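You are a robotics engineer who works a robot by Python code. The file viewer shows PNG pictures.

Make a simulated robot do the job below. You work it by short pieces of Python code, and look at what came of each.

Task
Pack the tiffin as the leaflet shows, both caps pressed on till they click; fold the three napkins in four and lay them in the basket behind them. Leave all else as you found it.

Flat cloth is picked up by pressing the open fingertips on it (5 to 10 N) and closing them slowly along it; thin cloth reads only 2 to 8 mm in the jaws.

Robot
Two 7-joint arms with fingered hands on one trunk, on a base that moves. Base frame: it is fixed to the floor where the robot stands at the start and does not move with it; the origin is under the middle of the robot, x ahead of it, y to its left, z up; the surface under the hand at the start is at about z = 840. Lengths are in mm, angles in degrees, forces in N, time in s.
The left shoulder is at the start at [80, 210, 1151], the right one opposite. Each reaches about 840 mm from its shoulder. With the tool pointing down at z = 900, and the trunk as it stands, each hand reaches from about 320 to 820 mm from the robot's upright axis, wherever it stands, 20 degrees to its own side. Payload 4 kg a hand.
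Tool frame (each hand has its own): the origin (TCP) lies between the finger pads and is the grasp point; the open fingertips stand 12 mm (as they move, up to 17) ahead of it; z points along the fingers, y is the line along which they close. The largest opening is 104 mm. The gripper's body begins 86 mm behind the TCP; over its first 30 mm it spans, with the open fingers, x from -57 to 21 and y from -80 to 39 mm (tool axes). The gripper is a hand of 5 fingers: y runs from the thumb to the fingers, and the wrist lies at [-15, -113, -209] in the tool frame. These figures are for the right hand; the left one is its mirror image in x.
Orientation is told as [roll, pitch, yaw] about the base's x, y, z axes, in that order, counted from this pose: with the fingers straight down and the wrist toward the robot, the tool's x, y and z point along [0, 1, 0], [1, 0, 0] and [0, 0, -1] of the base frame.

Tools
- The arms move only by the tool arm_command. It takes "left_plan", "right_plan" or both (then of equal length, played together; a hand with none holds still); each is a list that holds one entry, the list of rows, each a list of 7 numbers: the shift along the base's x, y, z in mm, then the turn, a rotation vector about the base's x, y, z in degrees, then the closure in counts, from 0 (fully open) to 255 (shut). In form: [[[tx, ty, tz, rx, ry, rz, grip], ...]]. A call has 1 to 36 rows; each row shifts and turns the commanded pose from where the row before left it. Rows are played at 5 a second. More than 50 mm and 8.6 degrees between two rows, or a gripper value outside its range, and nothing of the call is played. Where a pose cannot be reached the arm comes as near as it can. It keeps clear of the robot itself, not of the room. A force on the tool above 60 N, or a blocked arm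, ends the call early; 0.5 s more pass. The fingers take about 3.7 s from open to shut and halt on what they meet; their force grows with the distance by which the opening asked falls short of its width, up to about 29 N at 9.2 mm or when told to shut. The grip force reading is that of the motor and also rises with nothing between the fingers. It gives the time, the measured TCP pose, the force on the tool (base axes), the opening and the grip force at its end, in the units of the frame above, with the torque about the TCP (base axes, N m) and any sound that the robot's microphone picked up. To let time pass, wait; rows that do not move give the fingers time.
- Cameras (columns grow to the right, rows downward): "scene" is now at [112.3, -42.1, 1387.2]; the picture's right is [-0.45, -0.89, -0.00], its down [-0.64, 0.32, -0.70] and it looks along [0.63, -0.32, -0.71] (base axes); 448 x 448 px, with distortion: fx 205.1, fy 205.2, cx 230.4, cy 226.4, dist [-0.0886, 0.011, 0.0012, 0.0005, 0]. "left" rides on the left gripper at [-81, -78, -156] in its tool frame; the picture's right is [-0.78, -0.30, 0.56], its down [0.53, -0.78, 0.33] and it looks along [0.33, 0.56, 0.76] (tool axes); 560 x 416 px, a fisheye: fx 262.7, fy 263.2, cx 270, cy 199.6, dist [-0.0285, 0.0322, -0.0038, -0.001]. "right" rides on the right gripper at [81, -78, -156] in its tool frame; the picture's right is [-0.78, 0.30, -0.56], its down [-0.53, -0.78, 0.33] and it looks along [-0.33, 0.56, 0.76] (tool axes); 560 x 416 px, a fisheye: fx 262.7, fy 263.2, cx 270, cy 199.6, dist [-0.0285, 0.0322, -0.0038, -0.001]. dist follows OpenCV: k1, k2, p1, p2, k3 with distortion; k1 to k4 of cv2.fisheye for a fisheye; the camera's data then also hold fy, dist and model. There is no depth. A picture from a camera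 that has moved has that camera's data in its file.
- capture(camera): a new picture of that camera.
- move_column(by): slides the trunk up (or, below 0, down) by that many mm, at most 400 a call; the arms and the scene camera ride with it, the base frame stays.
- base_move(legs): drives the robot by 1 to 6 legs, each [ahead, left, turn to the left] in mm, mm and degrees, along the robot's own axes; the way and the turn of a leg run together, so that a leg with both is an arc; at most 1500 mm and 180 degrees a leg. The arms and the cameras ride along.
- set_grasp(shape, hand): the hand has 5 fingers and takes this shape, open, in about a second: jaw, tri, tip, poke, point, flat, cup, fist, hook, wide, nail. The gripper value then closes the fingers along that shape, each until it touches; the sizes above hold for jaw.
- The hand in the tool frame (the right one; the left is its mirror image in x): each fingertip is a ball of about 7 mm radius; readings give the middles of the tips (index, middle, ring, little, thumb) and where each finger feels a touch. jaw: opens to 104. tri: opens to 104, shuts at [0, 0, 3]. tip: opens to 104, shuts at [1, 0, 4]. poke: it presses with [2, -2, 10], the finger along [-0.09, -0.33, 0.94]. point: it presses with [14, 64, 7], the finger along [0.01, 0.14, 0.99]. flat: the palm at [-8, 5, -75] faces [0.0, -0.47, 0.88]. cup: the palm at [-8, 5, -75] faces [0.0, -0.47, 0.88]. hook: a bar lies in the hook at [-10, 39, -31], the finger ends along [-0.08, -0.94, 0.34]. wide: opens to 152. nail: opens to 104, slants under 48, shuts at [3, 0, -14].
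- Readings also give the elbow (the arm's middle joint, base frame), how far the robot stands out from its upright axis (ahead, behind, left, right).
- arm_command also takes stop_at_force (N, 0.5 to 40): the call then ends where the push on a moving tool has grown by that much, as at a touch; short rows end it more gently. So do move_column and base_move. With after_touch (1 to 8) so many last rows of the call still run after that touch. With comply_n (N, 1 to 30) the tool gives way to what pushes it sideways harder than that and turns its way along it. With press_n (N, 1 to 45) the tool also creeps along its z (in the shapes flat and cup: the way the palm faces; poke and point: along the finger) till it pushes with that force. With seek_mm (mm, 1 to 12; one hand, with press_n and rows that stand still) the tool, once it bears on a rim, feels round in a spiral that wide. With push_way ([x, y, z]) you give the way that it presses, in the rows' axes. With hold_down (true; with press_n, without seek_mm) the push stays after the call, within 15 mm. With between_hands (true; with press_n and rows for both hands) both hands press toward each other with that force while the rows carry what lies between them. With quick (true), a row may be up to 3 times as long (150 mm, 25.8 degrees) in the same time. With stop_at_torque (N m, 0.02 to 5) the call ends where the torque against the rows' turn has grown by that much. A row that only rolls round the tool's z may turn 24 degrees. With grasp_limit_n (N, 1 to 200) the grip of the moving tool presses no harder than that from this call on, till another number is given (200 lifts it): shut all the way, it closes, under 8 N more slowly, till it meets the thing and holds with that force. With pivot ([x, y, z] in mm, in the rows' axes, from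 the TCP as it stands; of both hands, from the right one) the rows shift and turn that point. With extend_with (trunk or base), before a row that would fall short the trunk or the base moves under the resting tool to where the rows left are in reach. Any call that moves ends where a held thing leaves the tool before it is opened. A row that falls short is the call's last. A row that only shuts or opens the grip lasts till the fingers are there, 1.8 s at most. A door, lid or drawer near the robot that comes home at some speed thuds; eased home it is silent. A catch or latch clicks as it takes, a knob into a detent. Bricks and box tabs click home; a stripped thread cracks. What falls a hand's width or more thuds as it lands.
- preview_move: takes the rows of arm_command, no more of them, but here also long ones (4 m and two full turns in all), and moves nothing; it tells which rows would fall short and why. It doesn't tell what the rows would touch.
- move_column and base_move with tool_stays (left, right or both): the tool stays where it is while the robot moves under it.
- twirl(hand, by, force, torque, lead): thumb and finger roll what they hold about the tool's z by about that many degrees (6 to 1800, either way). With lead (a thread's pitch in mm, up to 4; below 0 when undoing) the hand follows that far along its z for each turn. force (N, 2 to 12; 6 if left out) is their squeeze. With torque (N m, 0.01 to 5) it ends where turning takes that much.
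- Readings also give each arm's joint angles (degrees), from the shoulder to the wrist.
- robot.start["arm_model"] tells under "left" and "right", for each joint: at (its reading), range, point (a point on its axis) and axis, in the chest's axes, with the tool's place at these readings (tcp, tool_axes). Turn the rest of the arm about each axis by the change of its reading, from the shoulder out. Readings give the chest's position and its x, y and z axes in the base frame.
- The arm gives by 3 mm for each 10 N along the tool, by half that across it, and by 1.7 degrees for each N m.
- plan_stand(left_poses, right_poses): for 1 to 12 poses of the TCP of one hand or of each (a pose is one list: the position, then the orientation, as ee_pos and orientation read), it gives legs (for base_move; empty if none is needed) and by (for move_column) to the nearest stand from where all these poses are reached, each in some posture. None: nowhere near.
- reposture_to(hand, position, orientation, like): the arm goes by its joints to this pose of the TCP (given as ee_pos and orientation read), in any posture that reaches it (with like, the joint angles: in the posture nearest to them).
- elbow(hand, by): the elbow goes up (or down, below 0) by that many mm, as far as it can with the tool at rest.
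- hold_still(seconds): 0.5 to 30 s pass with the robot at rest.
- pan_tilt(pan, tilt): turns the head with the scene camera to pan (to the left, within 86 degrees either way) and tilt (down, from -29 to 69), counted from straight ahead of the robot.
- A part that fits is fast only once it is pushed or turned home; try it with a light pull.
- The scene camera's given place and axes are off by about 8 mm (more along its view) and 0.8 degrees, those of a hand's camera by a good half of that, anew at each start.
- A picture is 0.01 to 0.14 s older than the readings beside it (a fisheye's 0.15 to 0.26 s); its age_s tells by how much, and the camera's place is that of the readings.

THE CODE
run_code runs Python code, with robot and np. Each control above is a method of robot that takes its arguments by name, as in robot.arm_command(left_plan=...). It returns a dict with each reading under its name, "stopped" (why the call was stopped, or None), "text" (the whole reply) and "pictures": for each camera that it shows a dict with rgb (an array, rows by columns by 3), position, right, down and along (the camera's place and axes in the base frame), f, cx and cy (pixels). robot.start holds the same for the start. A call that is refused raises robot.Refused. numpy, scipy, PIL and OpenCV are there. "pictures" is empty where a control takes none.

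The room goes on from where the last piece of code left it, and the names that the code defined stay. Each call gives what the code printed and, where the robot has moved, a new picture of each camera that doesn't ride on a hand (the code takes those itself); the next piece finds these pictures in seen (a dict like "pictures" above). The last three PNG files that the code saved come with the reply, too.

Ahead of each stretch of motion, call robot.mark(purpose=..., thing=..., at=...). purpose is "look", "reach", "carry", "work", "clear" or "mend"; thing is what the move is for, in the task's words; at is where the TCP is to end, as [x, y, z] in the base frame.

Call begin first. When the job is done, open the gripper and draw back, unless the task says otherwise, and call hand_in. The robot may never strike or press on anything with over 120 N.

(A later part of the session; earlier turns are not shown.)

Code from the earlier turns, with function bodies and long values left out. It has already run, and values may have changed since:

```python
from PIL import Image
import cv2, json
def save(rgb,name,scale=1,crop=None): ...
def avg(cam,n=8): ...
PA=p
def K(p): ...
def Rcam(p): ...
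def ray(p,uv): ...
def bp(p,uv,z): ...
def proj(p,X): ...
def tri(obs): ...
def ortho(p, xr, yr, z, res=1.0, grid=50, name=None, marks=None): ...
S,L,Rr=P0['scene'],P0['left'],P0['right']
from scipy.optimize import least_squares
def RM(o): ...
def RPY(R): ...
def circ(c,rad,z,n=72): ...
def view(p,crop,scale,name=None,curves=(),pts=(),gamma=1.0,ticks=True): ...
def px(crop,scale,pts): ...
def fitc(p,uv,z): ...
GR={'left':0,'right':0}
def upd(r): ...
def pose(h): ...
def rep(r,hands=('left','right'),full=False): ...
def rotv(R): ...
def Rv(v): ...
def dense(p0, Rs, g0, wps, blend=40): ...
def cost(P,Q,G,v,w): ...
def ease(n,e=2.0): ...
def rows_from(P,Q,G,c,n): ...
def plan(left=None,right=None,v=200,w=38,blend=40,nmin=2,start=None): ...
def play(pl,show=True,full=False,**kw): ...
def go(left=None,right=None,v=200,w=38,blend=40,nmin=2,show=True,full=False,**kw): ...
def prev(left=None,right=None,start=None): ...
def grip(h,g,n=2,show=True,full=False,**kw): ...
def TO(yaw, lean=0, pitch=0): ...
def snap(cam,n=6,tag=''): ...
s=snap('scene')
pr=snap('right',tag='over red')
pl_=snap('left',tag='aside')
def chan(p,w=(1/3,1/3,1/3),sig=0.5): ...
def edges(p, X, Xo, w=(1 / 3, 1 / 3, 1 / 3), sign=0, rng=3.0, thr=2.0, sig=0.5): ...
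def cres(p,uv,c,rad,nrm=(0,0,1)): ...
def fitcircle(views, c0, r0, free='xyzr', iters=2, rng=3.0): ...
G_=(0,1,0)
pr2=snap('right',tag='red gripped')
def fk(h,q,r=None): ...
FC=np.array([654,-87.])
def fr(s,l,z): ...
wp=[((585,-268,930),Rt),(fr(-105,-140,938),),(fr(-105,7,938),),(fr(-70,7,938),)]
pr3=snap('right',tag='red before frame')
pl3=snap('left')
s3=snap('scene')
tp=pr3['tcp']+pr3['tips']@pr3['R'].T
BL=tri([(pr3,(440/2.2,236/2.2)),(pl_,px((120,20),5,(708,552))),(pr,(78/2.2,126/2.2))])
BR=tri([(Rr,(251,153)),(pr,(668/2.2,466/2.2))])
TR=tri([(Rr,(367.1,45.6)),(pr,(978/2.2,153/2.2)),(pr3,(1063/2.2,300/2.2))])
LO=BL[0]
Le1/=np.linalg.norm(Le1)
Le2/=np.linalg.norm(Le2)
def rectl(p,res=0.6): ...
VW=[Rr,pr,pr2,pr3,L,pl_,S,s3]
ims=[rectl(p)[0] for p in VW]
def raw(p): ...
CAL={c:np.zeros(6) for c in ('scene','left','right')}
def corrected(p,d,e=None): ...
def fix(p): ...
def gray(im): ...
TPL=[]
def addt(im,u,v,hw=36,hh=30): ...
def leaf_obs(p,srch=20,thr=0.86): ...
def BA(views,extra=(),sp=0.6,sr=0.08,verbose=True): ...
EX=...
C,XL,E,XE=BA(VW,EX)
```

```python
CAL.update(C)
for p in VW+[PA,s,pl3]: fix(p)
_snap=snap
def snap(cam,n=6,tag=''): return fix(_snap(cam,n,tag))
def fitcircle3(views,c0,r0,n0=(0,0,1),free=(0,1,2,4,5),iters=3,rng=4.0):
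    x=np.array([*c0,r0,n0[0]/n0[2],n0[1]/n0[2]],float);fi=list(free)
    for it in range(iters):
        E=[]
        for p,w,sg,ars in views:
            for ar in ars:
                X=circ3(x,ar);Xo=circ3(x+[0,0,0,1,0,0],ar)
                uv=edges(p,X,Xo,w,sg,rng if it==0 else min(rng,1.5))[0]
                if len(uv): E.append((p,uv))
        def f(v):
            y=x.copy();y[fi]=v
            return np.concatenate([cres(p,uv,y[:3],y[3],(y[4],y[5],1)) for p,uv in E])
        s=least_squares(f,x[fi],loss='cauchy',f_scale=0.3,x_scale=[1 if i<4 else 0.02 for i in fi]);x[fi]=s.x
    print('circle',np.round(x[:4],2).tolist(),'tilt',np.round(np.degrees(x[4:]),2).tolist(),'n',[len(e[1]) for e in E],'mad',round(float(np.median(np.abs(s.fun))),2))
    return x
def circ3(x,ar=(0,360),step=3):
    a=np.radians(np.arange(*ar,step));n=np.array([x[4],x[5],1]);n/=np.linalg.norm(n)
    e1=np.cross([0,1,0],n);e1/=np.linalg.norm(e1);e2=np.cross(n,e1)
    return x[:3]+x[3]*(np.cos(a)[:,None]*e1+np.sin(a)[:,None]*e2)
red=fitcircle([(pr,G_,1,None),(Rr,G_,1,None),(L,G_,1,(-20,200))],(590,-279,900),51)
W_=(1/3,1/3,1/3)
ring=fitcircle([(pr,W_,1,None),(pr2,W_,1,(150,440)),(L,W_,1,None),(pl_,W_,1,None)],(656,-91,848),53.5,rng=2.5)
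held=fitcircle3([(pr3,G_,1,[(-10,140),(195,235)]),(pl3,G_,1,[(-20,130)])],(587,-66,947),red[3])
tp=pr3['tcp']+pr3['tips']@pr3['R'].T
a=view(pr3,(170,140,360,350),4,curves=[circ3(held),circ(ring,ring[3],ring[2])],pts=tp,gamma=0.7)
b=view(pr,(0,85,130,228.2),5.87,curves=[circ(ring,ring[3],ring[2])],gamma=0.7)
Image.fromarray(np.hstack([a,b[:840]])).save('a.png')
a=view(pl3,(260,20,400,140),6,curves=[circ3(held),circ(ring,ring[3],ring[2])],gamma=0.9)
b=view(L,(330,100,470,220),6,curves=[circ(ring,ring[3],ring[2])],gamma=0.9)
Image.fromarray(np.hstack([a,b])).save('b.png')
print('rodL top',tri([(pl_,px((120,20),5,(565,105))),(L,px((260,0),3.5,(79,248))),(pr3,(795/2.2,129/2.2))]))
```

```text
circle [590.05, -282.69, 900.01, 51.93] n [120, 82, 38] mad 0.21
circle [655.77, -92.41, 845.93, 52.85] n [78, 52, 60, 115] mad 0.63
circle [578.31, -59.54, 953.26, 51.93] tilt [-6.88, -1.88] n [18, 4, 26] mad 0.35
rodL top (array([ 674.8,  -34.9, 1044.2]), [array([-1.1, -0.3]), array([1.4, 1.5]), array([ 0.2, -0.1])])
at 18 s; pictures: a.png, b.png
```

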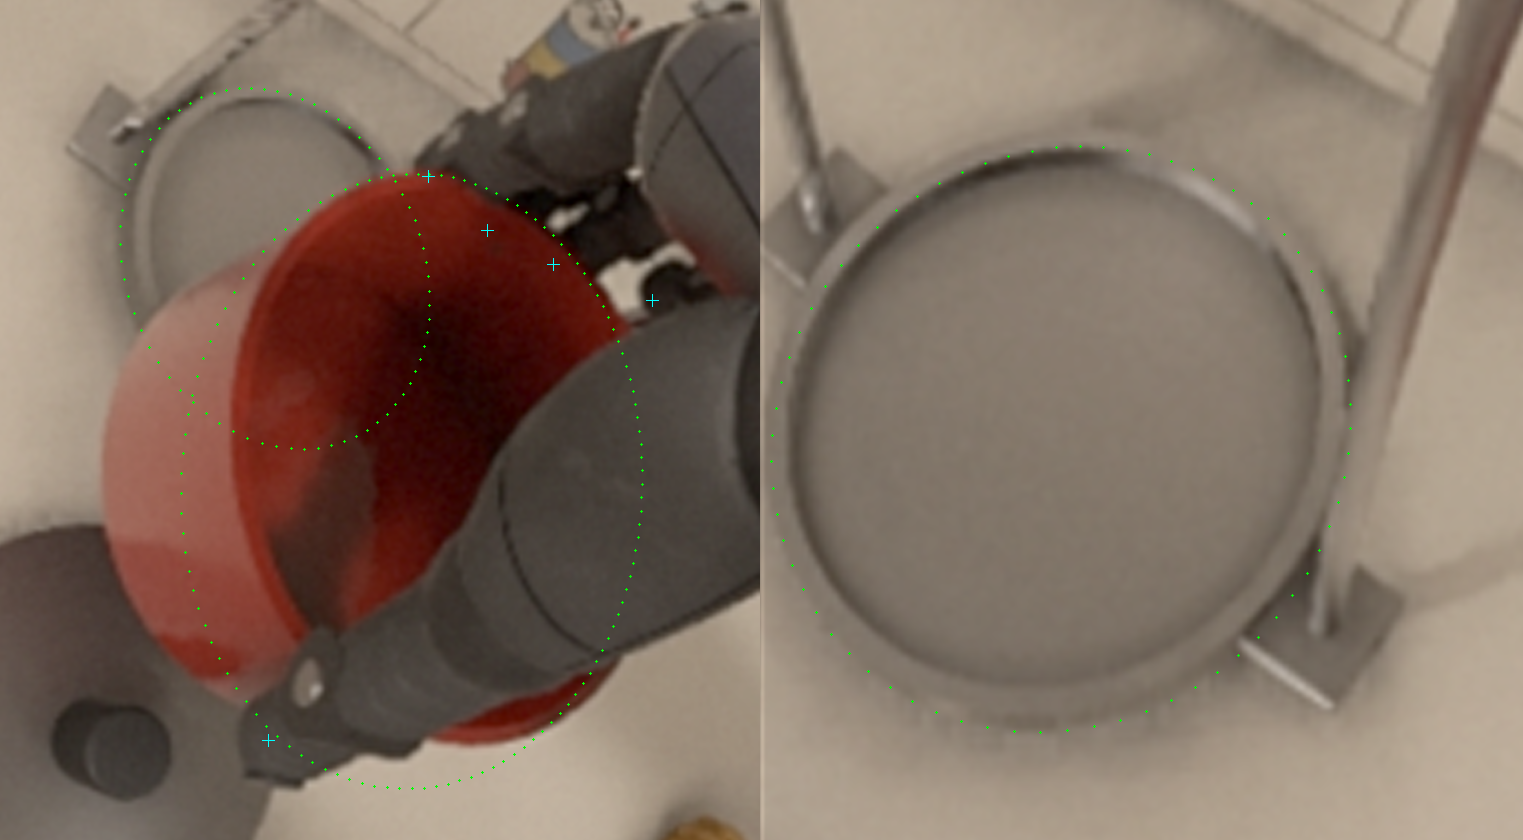

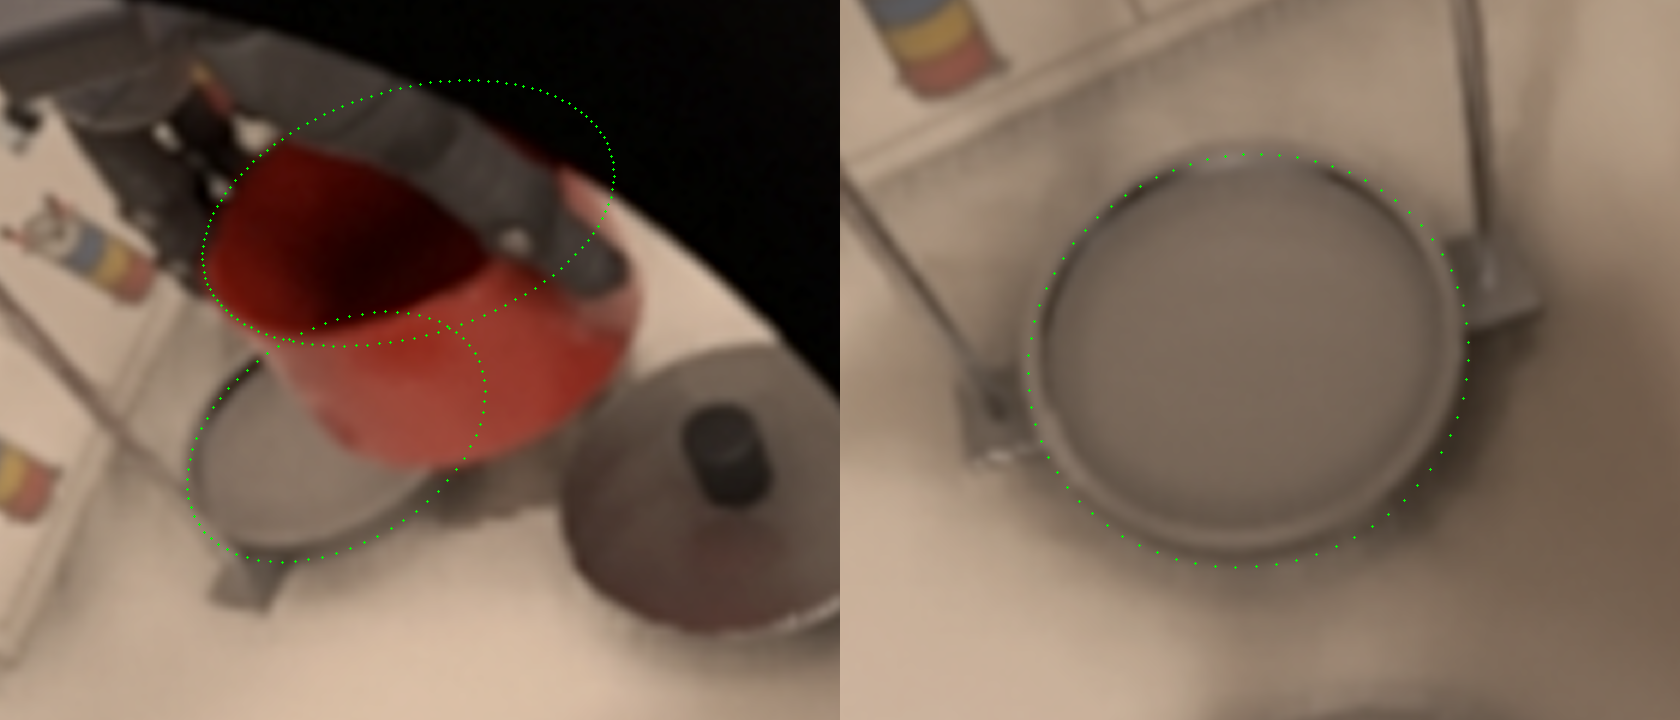

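```python
def fitpts(obs,x0,free=(0,1,2,4,5)):
    x=np.array(x0,float);fi=list(free)
    def f(v):
        y=x.copy();y[fi]=v
        return np.concatenate([cres(p,uv,y[:3],y[3],(y[4],y[5],1)) for p,uv in obs])
    s=least_squares(f,x[fi],x_scale=[1 if i<4 else 0.02 for i in fi]);x[fi]=s.x
    print('pts circle',np.round(x[:4],2).tolist(),'tilt',np.round(np.degrees(x[4:]),2).tolist(),'rms',round(float(np.sqrt((s.fun**2).mean())),2))
    return x
uv=px((170,140),4,[(231,400),(240,330),(270,258),(330,199),(400,174),(560,250),(625,325),(243,520),(285,625),(450,742),(500,743),(560,720),(610,670)])
held=fitpts([(pr3,uv)],[587,-66,947,red[3],0,0])
held=fitcircle3([(pr3,G_,1,[(-5,140),(215,250),(-75,-45)])],held[:3],red[3],(held[4],held[5],1),rng=1.5)
g2=fitcircle3([(pr2,G_,1,[(-5,140),(215,250),(-75,-45)])],(589,-282,900),red[3],rng=3)
def intool(p,X): return (np.array(X)-p['tcp'])@p['R']
print(intool(pr2,g2[:3]),intool(pr3,held[:3]))
a=view(pr3,(170,140,360,350),4,curves=[circ3(held),circ(FC,48.5,850)],gamma=0.7)
b=view(pr2,(170,140,360,350),4,curves=[circ3(g2)],gamma=0.7)
Image.fromarray(np.hstack([a,b])).save('a.png')
# inner top edge of the ring
uvi=px((0,85),5.87,[(1070-760,149),(950-760,178),(850-760,262),(790-760,420),(830-760,570),(930-760,660),(1040-760,686),(1180-760,655),(1285-760,545),(1320-760,400),(1285-760,255),(1200-760,177)])
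uvL=px((330,100),6,[(1040-840,330),(1075-840,235),(1150-840,175),(1340-840,168),(1415-840,235),(1445-840,340),(1400-840,460),(1240-840,530),(1100-840,475)])
rg=fitpts([(pr,uvi),(L,uvL)],[655,-92,850,48,0,0],(0,1,2,3))
rg1=fitpts([(pr,uvi)],[655,-92,851,48,0,0],(0,1,3))
view(pl3,(260,20,400,140),6,'b.png',curves=[circ3(held),circ3(rg)],gamma=0.9);
```

```text
pts circle [586.15, -70.71, 948.04, 51.93] tilt [2.41, 1.54] rms 0.68
circle [585.75, -70.39, 949.13, 51.93] tilt [0.91, 1.39] n [45, 5, 3] mad 0.08
circle [587.31, -283.39, 900.48, 51.93] tilt [-0.08, -0.11] n [43, 3, 4] mad 0.07
[-15.    1.3 -11.8] [-15.6   0.1 -11.3]
pts circle [655.35, -92.83, 854.74, 47.59] tilt [0.0, 0.0] rms 0.69
pts circle [656.6, -91.95, 851.0, 48.1] tilt [0.0, 0.0] rms 0.56
at 18 s; pictures: a.png, b.png
```

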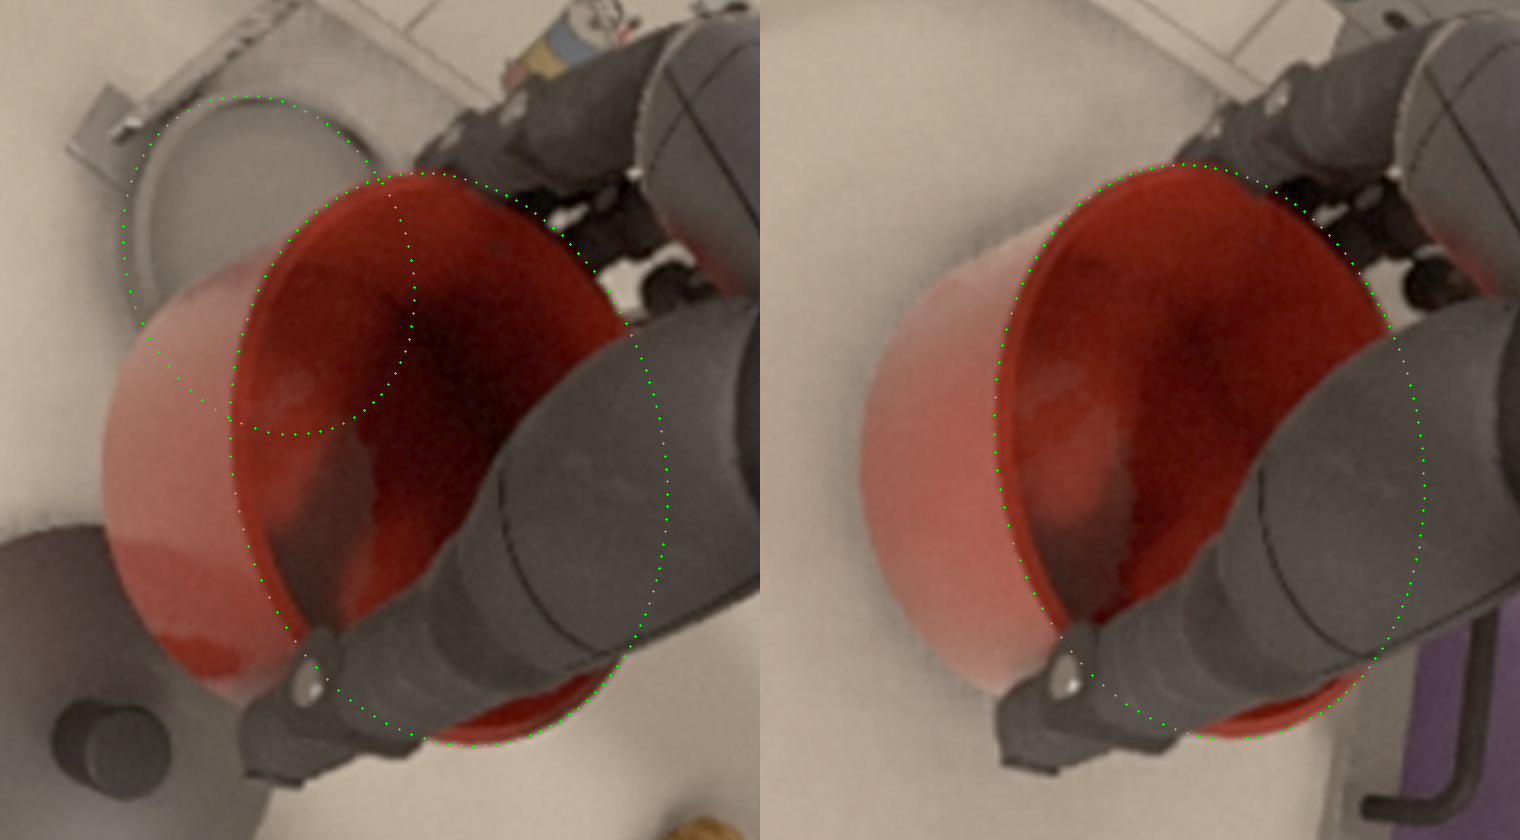

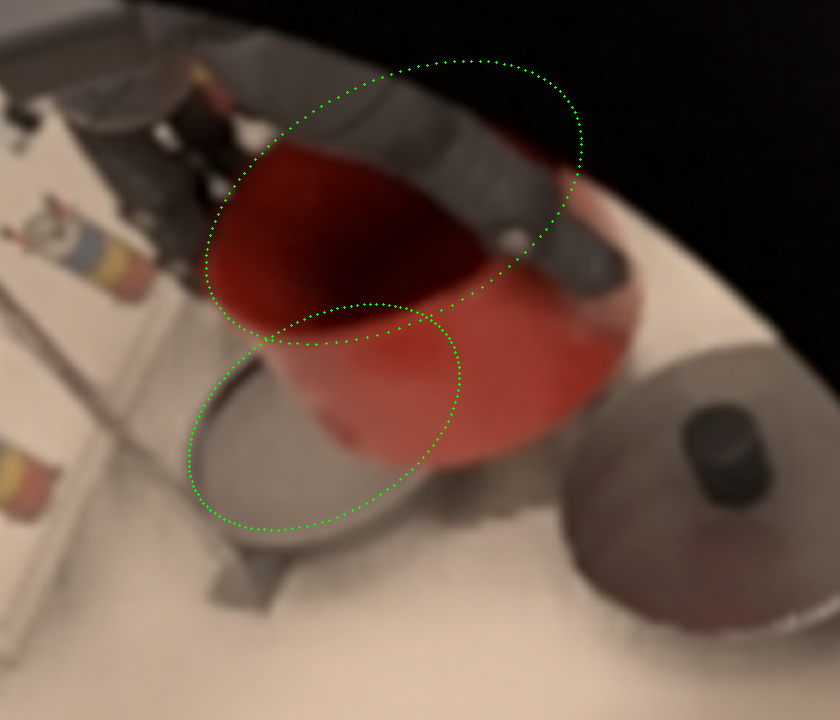

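```python
FC=np.array([655.3,-92.3]);FA=-19.3
def hold_model(p,x):
    n=np.array([x[4],x[5],1]);n/=np.linalg.norm(n)
    return intool(p,x[:3]),n@p['R']
def level(R,nt):
    n=R@nt;ax=np.cross(n,[0,0,1.]);s=np.linalg.norm(ax)
    return Rv(ax/max(s,1e-9)*np.degrees(np.arcsin(s)))@R
ct,nt=hold_model(pr3,held)
Rl=level(pr3['R'],nt)
at=lambda X:np.array(X)-Rl@ct
print(RPY(Rl),at(fr(0,0,921)))
r=go(right=[(at(fr(-50,0,945)),Rl),(at(fr(0,0,932)),),(at(fr(0,0,921)),)],v=60,blend=8,full=True)
pr4=snap('right',tag='red over ring');pl4=snap('left')
c=pr4['tcp']+pr4['R']@ct
held=fitcircle3([(pr4,G_,1,[(-5,140),(215,250),(-75,-45)])],c,red[3],rng=2)
a=view(pr4,(130,60,400,350),4,'a.png',curves=[circ3(held),circ(FC,52.8,852),circ(held,held[3],held[2]-54)],gamma=0.7)
view(pl4,(240,20,400,140),6,'b.png',curves=[circ(FC,52.8,852)],gamma=0.9);
```

```text
[ -4.7  -0.3 -19.7] [660.2 -78.5 908.5]
  > right joints allow a turn about the tool's z of: [50.0, -110.0]
right pos [659.9, -78.6, 909.3] ori [-4.9, -0.2, -19.6] F [0.2, 1.8, 2.4] T [-0.27, 0.27, 0.01] gap 101.8 gf 12.2
    right_touch [[3.8, 44.9, -9.2], [-10.9, 48.4, 4.9], [-24.8, 47.1, 1.0], None, [-0.4, -52.0, -11.0]]
   tips [[6.7, 56.0, 3.7], [-11.0, 52.5, 5.4], [-26.8, 53.4, 0.8], [-43.4, 49.2, -14.6], [-0.2, -59.7, 1.3]] 
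    q [8.5, 77.4, -74.7, 59.6, 35.1, -85.6, 65.7] elbow [366.0, -272.0, 1081.0]
t 20.6 base [-0.7, -0.1, -0.2] chest [4.2, -0.1, 1151.4]
circle [653.86, -91.9, 922.02, 51.93] tilt [0.95, -0.51] n [37, 4, 3] mad 0.1
at 21 s; pictures: scene, a.png, b.png
```

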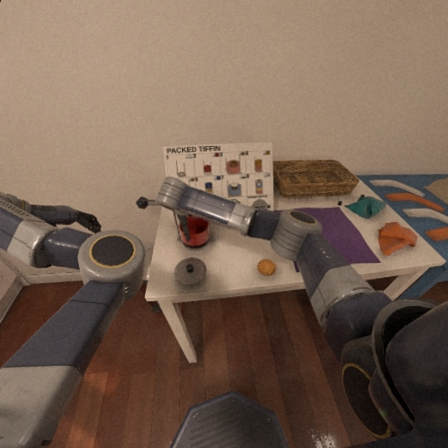

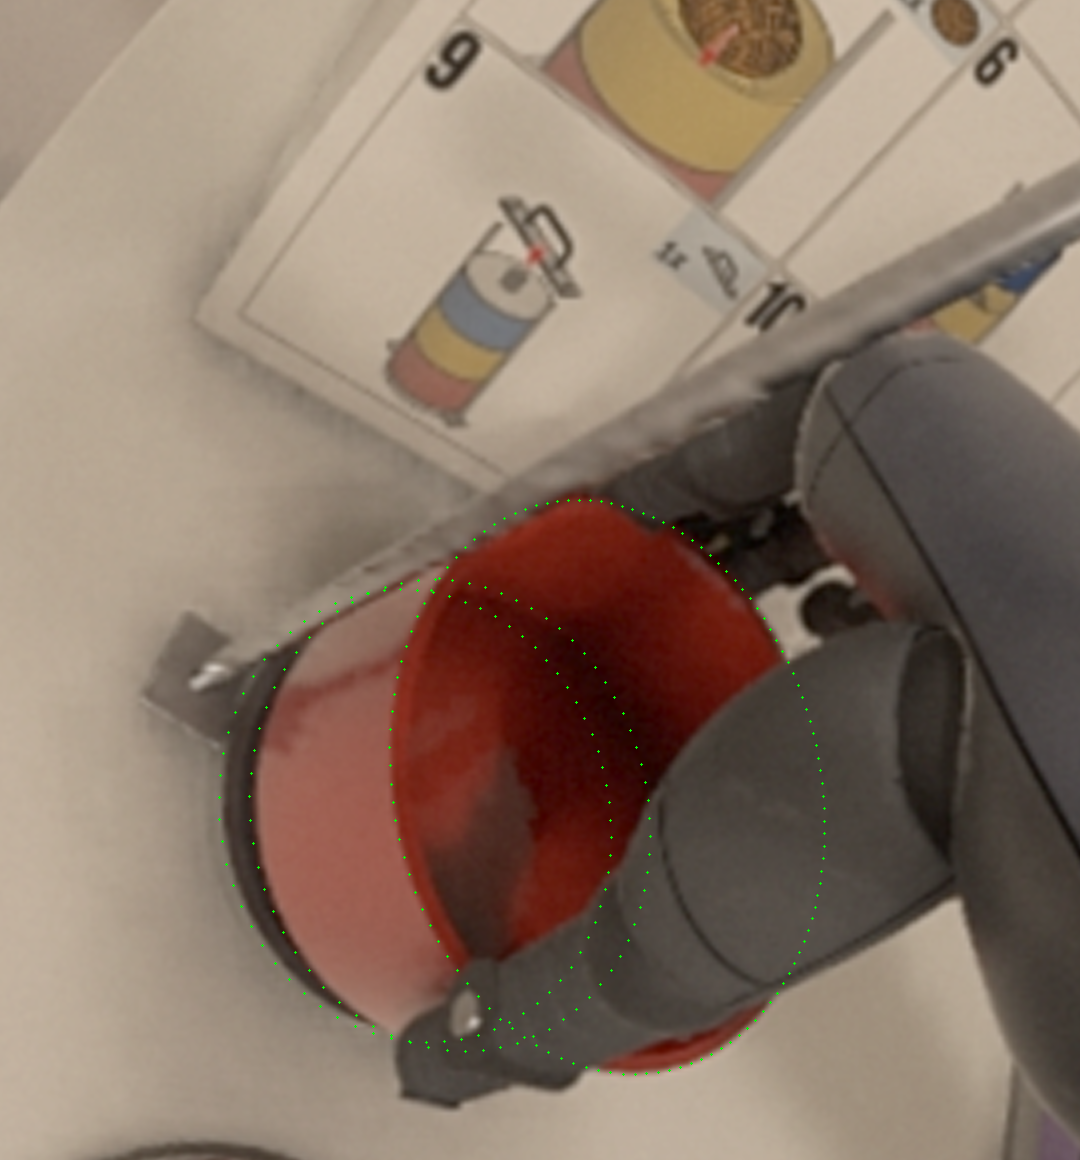

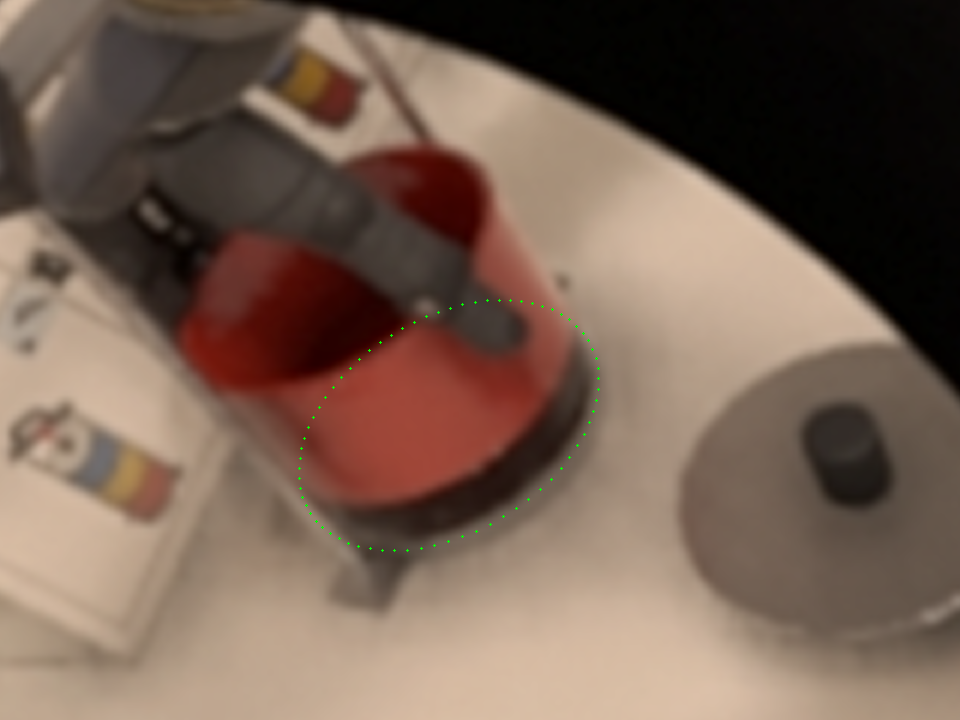

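```python
p,R=pose('right')
rows=[[1.8,-0.6,-3,0,0,0,255]]+[[0,0,-2.5,0,0,0,255]]*8
r=play({'right':rows},stop_at_force=6,full=True)
pr5=snap('right',tag='red seated');pl5=snap('left')
c=pr5['tcp']+pr5['R']@ct
held=fitcircle3([(pr5,G_,1,[(-5,140),(215,250),(-75,-45)])],c,red[3],rng=3)
a=view(pr5,(150,160,370,350),5,'a.png',curves=[circ3(held),circ(FC,52.8,852)],gamma=0.7)
view(pl5,(240,20,400,140),6,'b.png',gamma=0.9);
```

```text
STOPPED: stopped in row 9 (right hand): the force on the tool changed by as much as was asked; the commanded pose now lies on the row's line, as far along as the tool got
  > right joints allow a turn about the tool's z of: [50.0, -100.0]
  > stopped in row 9 (right hand): the force on the tool changed by as much as was asked; the commanded pose now lies on the row's line, as far along as the tool got
right pos [662.4, -78.7, 892.0] ori [-4.9, -0.8, -19.6] F [-0.7, 2.1, 3.0] T [-0.26, -0.05, 0.0] gap 101.8 gf 11.8
    right_touch [[4.0, 45.4, -9.8], [-11.1, 48.0, 4.6], [-25.7, 47.2, 0.3], None, [-0.5, -51.0, -10.9]]
   tips [[4.6, 55.8, 3.8], [-11.0, 52.5, 5.4], [-27.7, 51.8, 0.8], [-43.4, 49.2, -14.6], [-0.2, -59.7, 1.3]] 
    q [8.3, 75.4, -75.2, 58.8, 33.1, -83.6, 66.4] elbow [363.0, -271.0, 1071.0]
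t 23.2 base [-0.7, -0.1, -0.2] chest [3.8, 0.2, 1151.3]
circle [655.86, -91.26, 906.06, 51.93] tilt [0.22, -0.91] n [35, 4, 3] mad 0.1
at 23 s; pictures: scene, a.png, b.png
```

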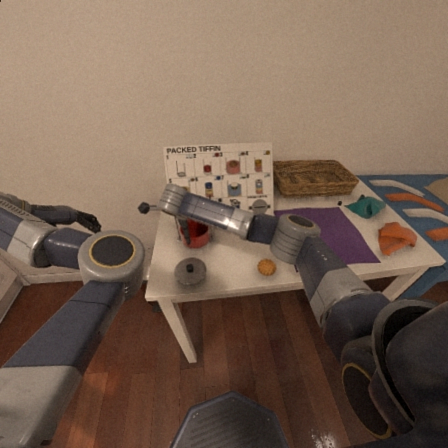

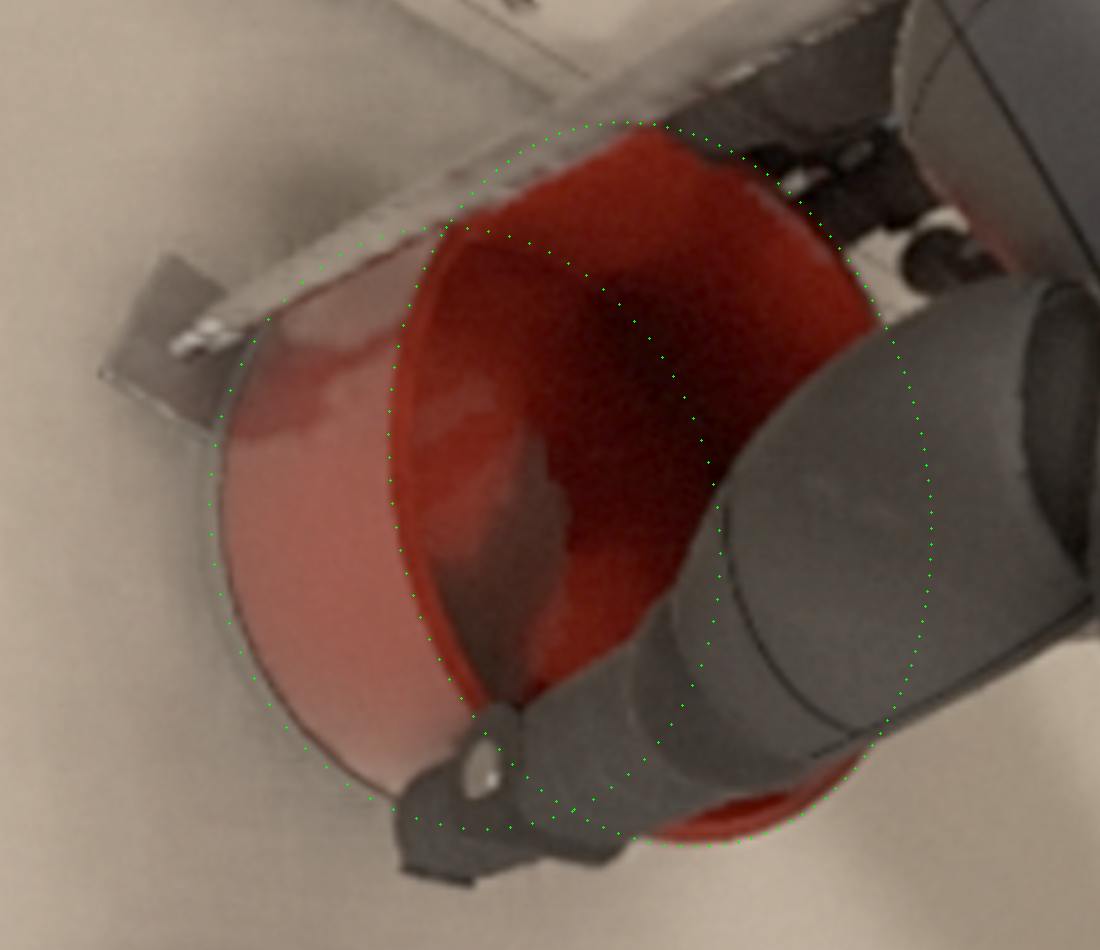

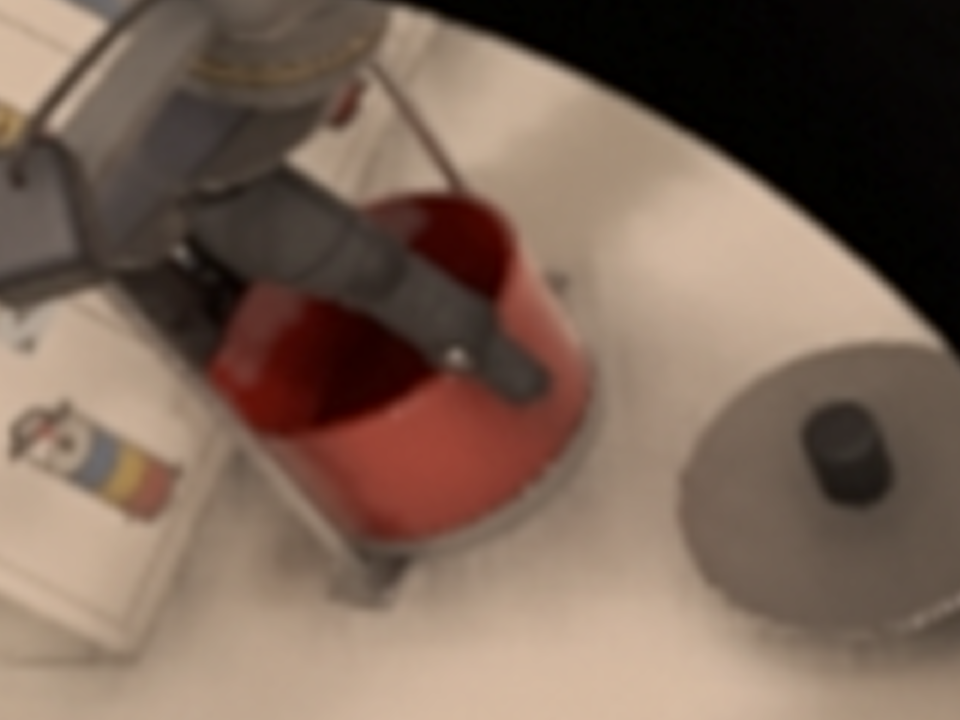

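```python
robot.mark(purpose="clear",thing="red tin",at=fr(-110,14,945).tolist())
r=grip('right',50,n=1,show=False)
p,R=pose('right');print(r['right_finger_gap'])
robot.mark(purpose="reach",thing="first pastry",at=[448,-281,930])
Rp=TO(FA,-10)
r=go(right=[(p+[0,0,42],R),(fr(-115,14,945),),((452,-278,930),Rp)],v=160,blend=25)
r=upd(robot.set_grasp(shape='tip',hand='right'));GR['right']=0
rep(r,['right'],True)
pr6=snap('right',tag='over pie');pl6=snap('left');s6=snap('scene')
view(pr6,(0,0,560,416),2.2,'a.png',gamma=0.7)
view(pl6,(240,20,400,140),6,'b.png',gamma=0.9);
view(s6,(170,170,330,300),7,'c.png',gamma=0.8);
```

```text
122.5
  > right joints allow a turn about the tool's z of: [110.0, -220.0]
right pos [452.0, -278.6, 930.1] ori [-10.0, 0.0, -19.3] F [0.6, 3.3, 0.4] T [-0.52, 0.21, -0.18] gap 122.4 gf 0.1
t 28.6 base [-0.7, -0.1, -0.2] chest [3.3, -0.8, 1151.3]
right pos [452.0, -278.6, 930.2] ori [-10.0, -0.1, -19.4] F [0.6, 3.4, 0.3] T [-0.54, 0.21, -0.18] gap 93.2 gf 0.1
   tips [[-0.4, 59.0, 1.6], [-9.0, -3.1, -45.6], [-25.1, -6.5, -51.6], [-37.3, -8.8, -58.0], [-0.7, -58.6, 1.0]] 
    q [60.4, 69.5, -80.4, 119.2, 36.7, -102.2, 60.2] elbow [201.0, -463.0, 1043.0]
t 29.5 base [-0.7, -0.1, -0.2] chest [3.2, -0.9, 1151.3]
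at 38 s; pictures: scene, a.png, b.png, c.png
```

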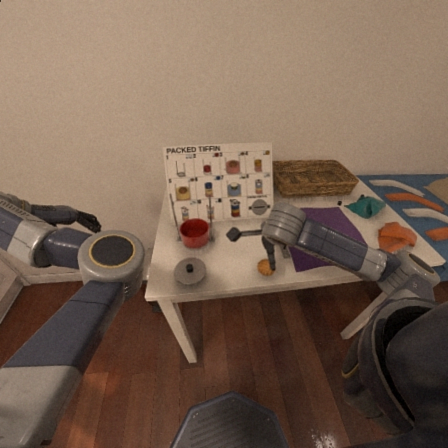

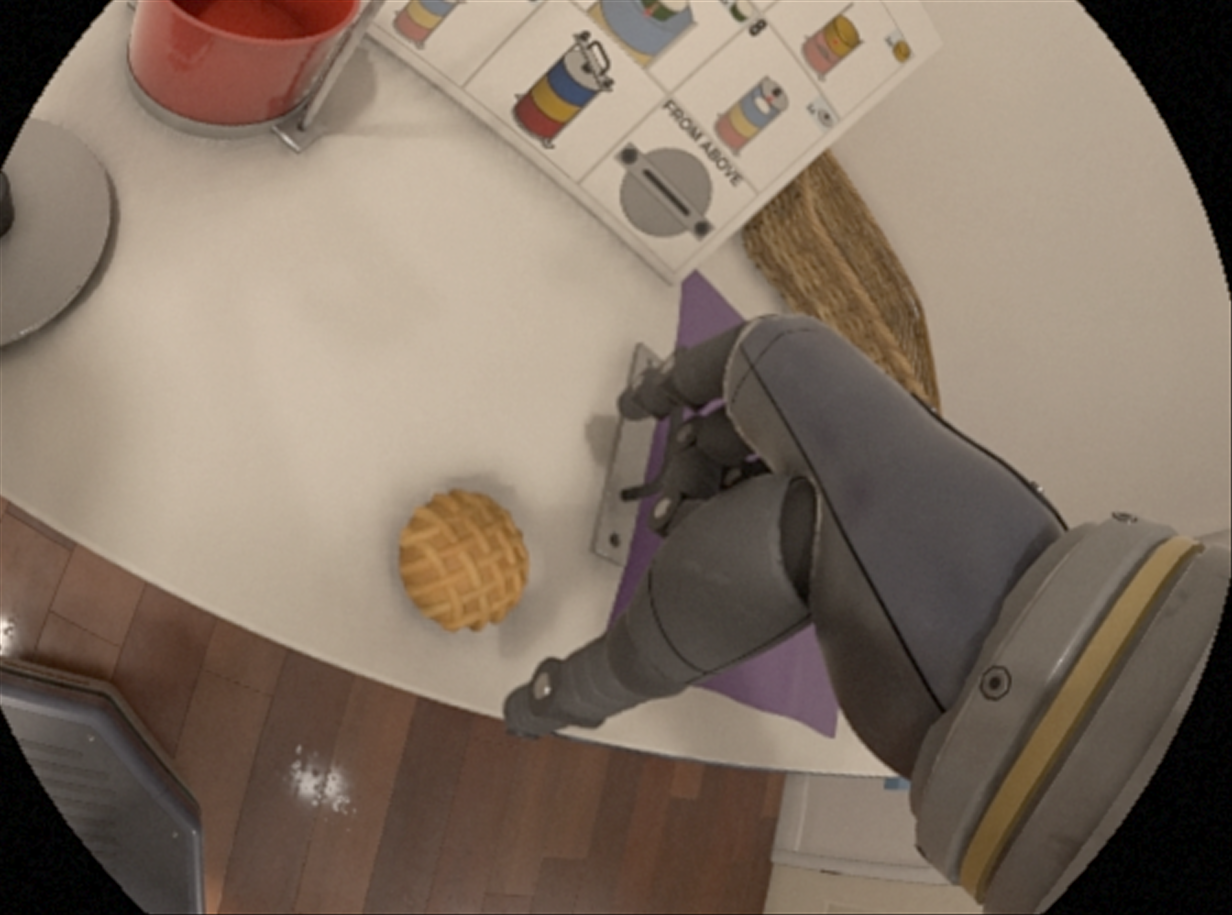

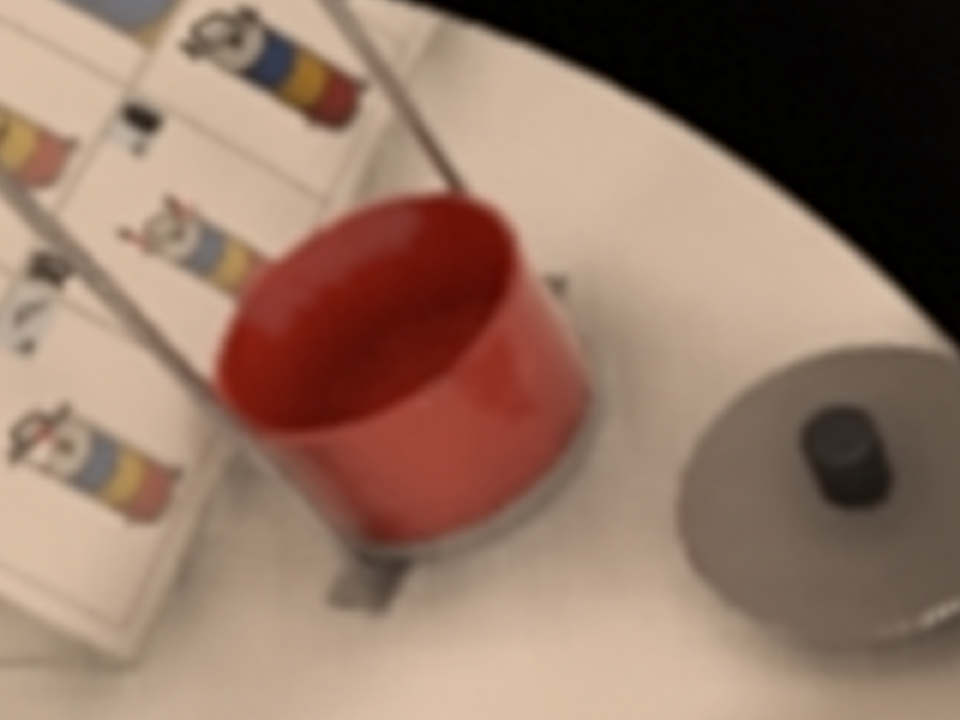

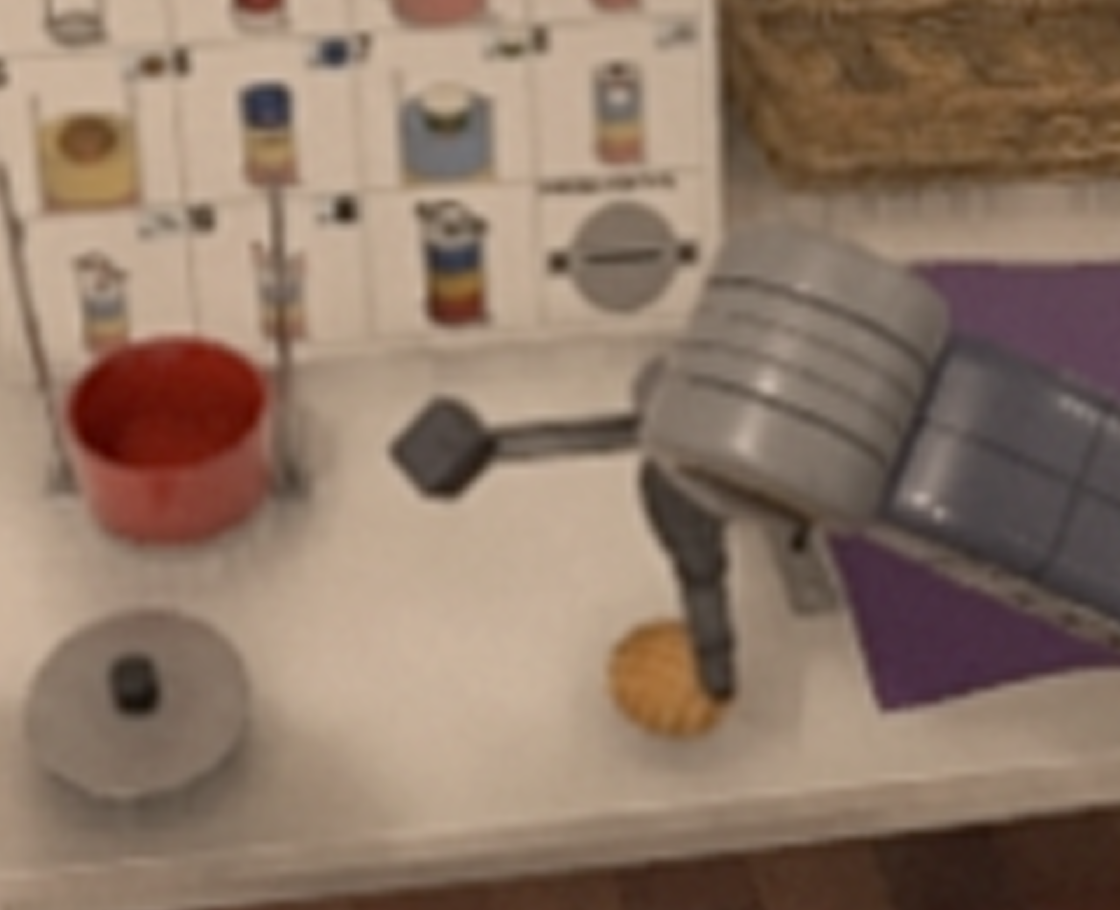

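```python
r=upd(robot.capture(camera='right'));rep(r,['right'],True)
B_=(-0.5,0,1)
pie1=fitcircle([(Rr,B_,1,None),(pr,B_,1,None),(pr3,B_,1,None),(pr6,B_,1,None)],(449,-281,857),30,rng=5,iters=3)
ims=[]
for p in (pr3,pr6,pr):
    u=proj(p,pie1[:3]).astype(int)
    ims.append(view(p,(u[0]-40,u[1]-40,u[0]+40,u[1]+40),6,curves=[circ(pie1,pie1[3],pie1[2],36)],gamma=0.7))
Image.fromarray(np.hstack(ims)).save('a.png')
s6r=fitcircle([(pl6,G_,1,(-90,90)),(s6,G_,1,None)],(655,-92,905),51.9,'xyz',rng=2)
```

```text
> taken
Traceback (most recent call last):
  File "code23", line 2, in <module>
    r=upd(robot.capture(camera='right'));rep(r,['right'],True)
                                         ~~~^^^^^^^^^^^^^^^^^^
  File "code9", line 15, in rep
    print(h,'pos',r[h+'_ee_pos'],'ori',r[h+'_orientation'],'F',r[h+'_contact_force'],'T',r[h+'_torque'],'gap',r[h+'_finger_gap'],'gf',r[h+'_gripper_force'])
                  ~^^^^^^^^^^^^^
KeyError: 'right_ee_pos'
at 40 s; pictures: none, as the robot has not moved
```

```python
B_=(-0.5,0,1)
pie1=fitcircle([(Rr,B_,1,None),(pr,B_,1,None),(pr3,B_,1,None),(pr6,B_,1,None)],(449,-281,857),30,rng=5,iters=3)
ims=[]
for p in (pr3,pr6,pr):
    u=proj(p,pie1[:3]).astype(int)
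    ims.append(view(p,(u[0]-40,u[1]-40,u[0]+40,u[1]+40),6,curves=[circ(pie1,pie1[3],pie1[2],36)],gamma=0.7))
Image.fromarray(np.hstack(ims)).save('a.png')
s6r=fitcircle([(pl6,G_,1,(-90,90)),(s6,G_,1,None)],(655,-92,905),51.9,'xyz',rng=2)
```

```text
circle [451.68, -279.57, 856.71, 30.33] n [120, 63, 53, 82] mad 0.52
circle [654.95, -93.4, 903.47, 51.9] n [54, 115] mad 1.24
at 40 s; pictures: a.png
```

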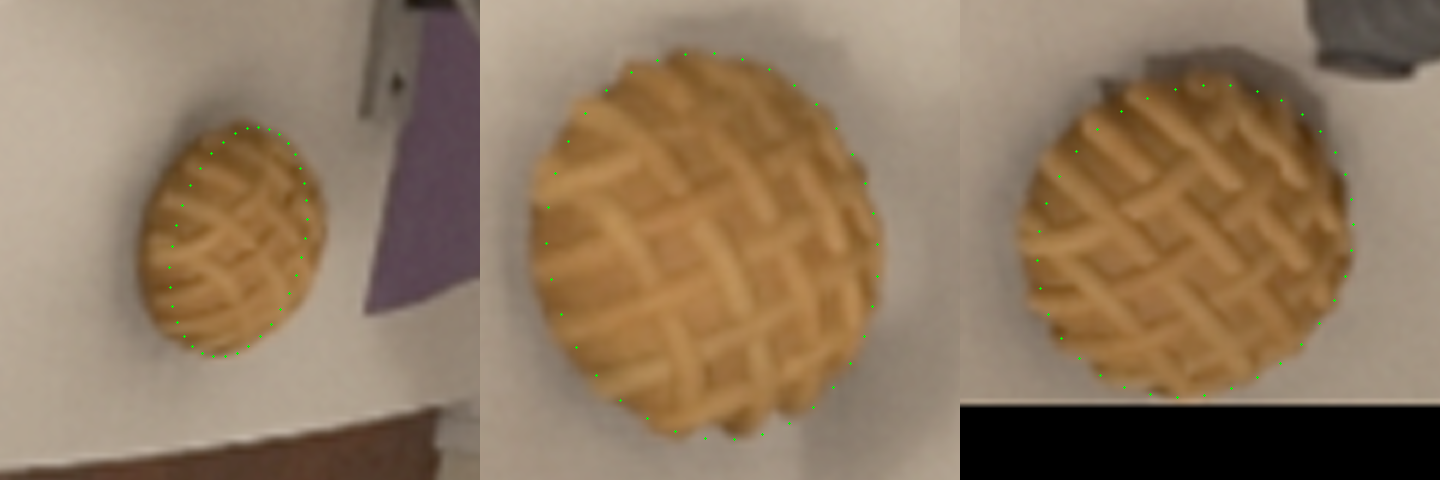

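```python
robot.mark(purpose="reach",thing="first pastry",at=[451.5,-279,858])
r=go(right=[((451.5,-279,858),Rp,55)],v=90,full=True)
r=grip('right',255,n=1,grasp_limit_n=6,full=True)
if r['right_gripper_force']<4: r=grip('right',255,n=1,full=True)
pr7=snap('right',tag='pie gripped')
view(pr7,(150,130,400,370),4,'a.png',gamma=0.7);
```

```text
> right joints allow a turn about the tool's z of: [30.0, -230.0]
right pos [451.3, -279.0, 858.3] ori [-10.0, 0.0, -19.4] F [0.2, 3.3, 2.8] T [-0.37, 0.19, -0.26] gap 79.8 gf 0.2
   tips [[0.4, 42.7, 5.2], [-9.3, -3.7, -49.3], [-24.7, -7.3, -56.4], [-37.0, -8.4, -63.9], [1.6, -45.8, 4.2]] 
    q [65.0, 61.7, -93.8, 116.6, 24.9, -92.6, 62.3] elbow [174.0, -458.0, 1011.0]
t 42.0 base [-0.7, -0.1, -0.2] chest [3.2, -0.8, 1152.2]
  > right joints allow a turn about the tool's z of: [30.0, -230.0]
right pos [451.2, -278.9, 858.5] ori [-10.0, 0.0, -19.3] F [0.1, 3.3, 2.7] T [-0.37, 0.16, -0.25] gap 49.3 gf 6.1
    right_mean force [0.13, 3.39, 2.7]
    right_touch [[0.2, 26.3, 5.9], None, None, None, [0.2, -28.2, 5.9]]
   tips [[0.0, 29.7, 4.1], [-9.0, -3.6, -51.1], [-25.3, -6.4, -59.0], [-34.9, -7.5, -64.8], [-0.7, -35.0, 2.7]] 
    q [65.0, 61.8, -93.8, 116.6, 24.9, -92.6, 62.3] elbow [174.0, -459.0, 1012.0]
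t 43.9 base [-0.7, -0.1, -0.2] chest [3.2, -0.9, 1152.2]
at 44 s; pictures: scene, a.png
```

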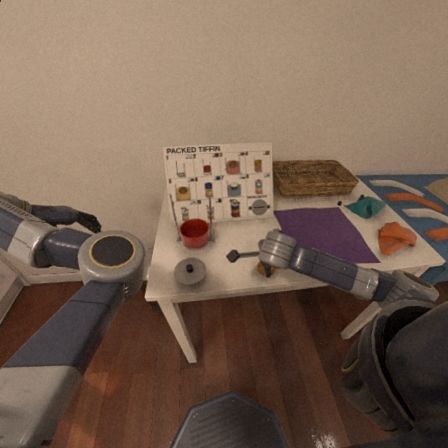

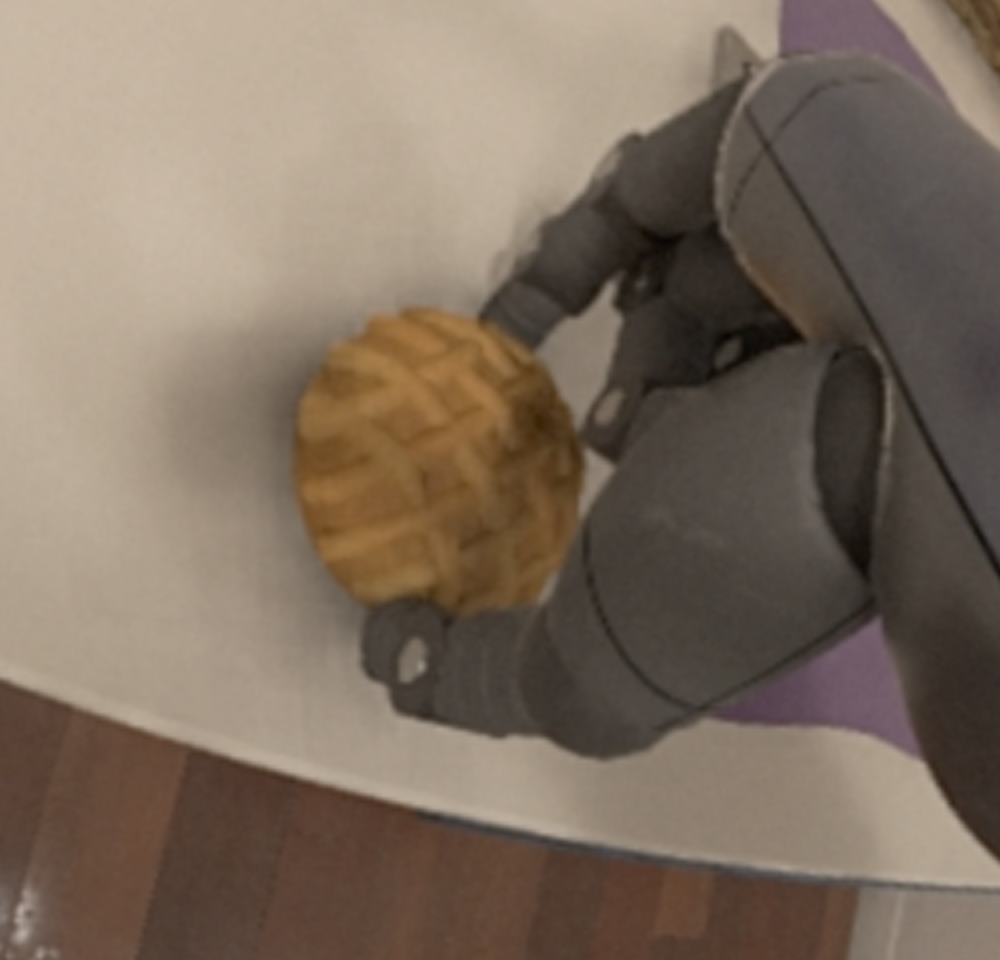

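```python
robot.mark(purpose="carry",thing="first pastry",at=fr(2,1,866).tolist())
r=go(right=[((455,-270,910),Rp),(fr(-110,0,942),),(fr(0,1,940),),(fr(2,1,915),)],v=140,blend=35,full=True)
pr8=snap('right',tag='pie over tin');pl8=snap('left')
view(pr8,(130,110,400,370),4,'a.png',gamma=0.7);
view(pl8,(210,10,380,140),7,'b.png',gamma=0.8);
# side view in the plane through the TCP
def plane_view(p,O,e1,e2,ar,br,res=0.25,grid=10,name=None,gamma=0.7):
    a=np.arange(ar[0],ar[1],res);b=np.arange(br[1],br[0],-res);A,B=np.meshgrid(a,b)
    X=np.array(O)+A[...,None]*np.array(e1)+B[...,None]*np.array(e2)
    uv=proj(p,X.reshape(-1,3)).reshape(*A.shape,2).astype(np.float32)
    im=cv2.remap((255*(p['rgb']/255.)**gamma).astype(np.uint8),uv[...,0],uv[...,1],cv2.INTER_CUBIC);ov=im.copy()
    for x in np.arange(np.ceil(ar[0]/grid)*grid,ar[1],grid):
        u=int((x-ar[0])/res);cv2.line(ov,(u,0),(u,im.shape[0]),(0,255,255),1)
        for I in (im,ov): cv2.putText(I,str(int(x)),(u+1,12),0,0.38,(255,255,0),1)
    for y in np.arange(np.ceil(br[0]/grid)*grid,br[1],grid):
        v=int((br[1]-y)/res);cv2.line(ov,(0,v),(im.shape[1],v),(0,255,255),1)
        for I in (im,ov): cv2.putText(I,str(int(y)),(1,v-2),0,0.38,(255,255,0),1)
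    im=cv2.addWeighted(im,0.8,ov,0.2,0)
    if name: Image.fromarray(im).save(name)
    return im
p,R=pose('right')
a=plane_view(pl8,p,R[:,1],-R[:,2],(-90,80),(-30,130));b=plane_view(pr8,p,R[:,1],-R[:,2],(-90,80),(-30,130))
Image.fromarray(np.hstack([a,b])).save('c.png')
```

```text
> right joints allow a turn about the tool's z of: [50.0, -100.0]
right pos [657.8, -91.4, 914.1] ori [-9.7, 0.1, -18.9] F [-0.2, 2.6, 2.2] T [-0.28, 0.13, -0.13] gap 44.9 gf 6.3
    right_touch [[1.1, 22.8, 3.9], None, None, None, [-0.6, -26.9, 4.5]]
   tips [[0.7, 28.3, 4.2], [-9.1, -2.2, -58.7], [-24.5, -4.0, -66.4], [-37.0, -5.0, -71.2], [-2.1, -32.7, 2.9]] 
    q [7.5, 77.7, -73.7, 58.0, 33.6, -88.7, 61.3] elbow [367.0, -267.0, 1083.1]
t 47.8 base [-0.7, -0.1, -0.2] chest [4.1, 0.0, 1151.8]
at 48 s; pictures: scene, a.png, b.png, c.png
```

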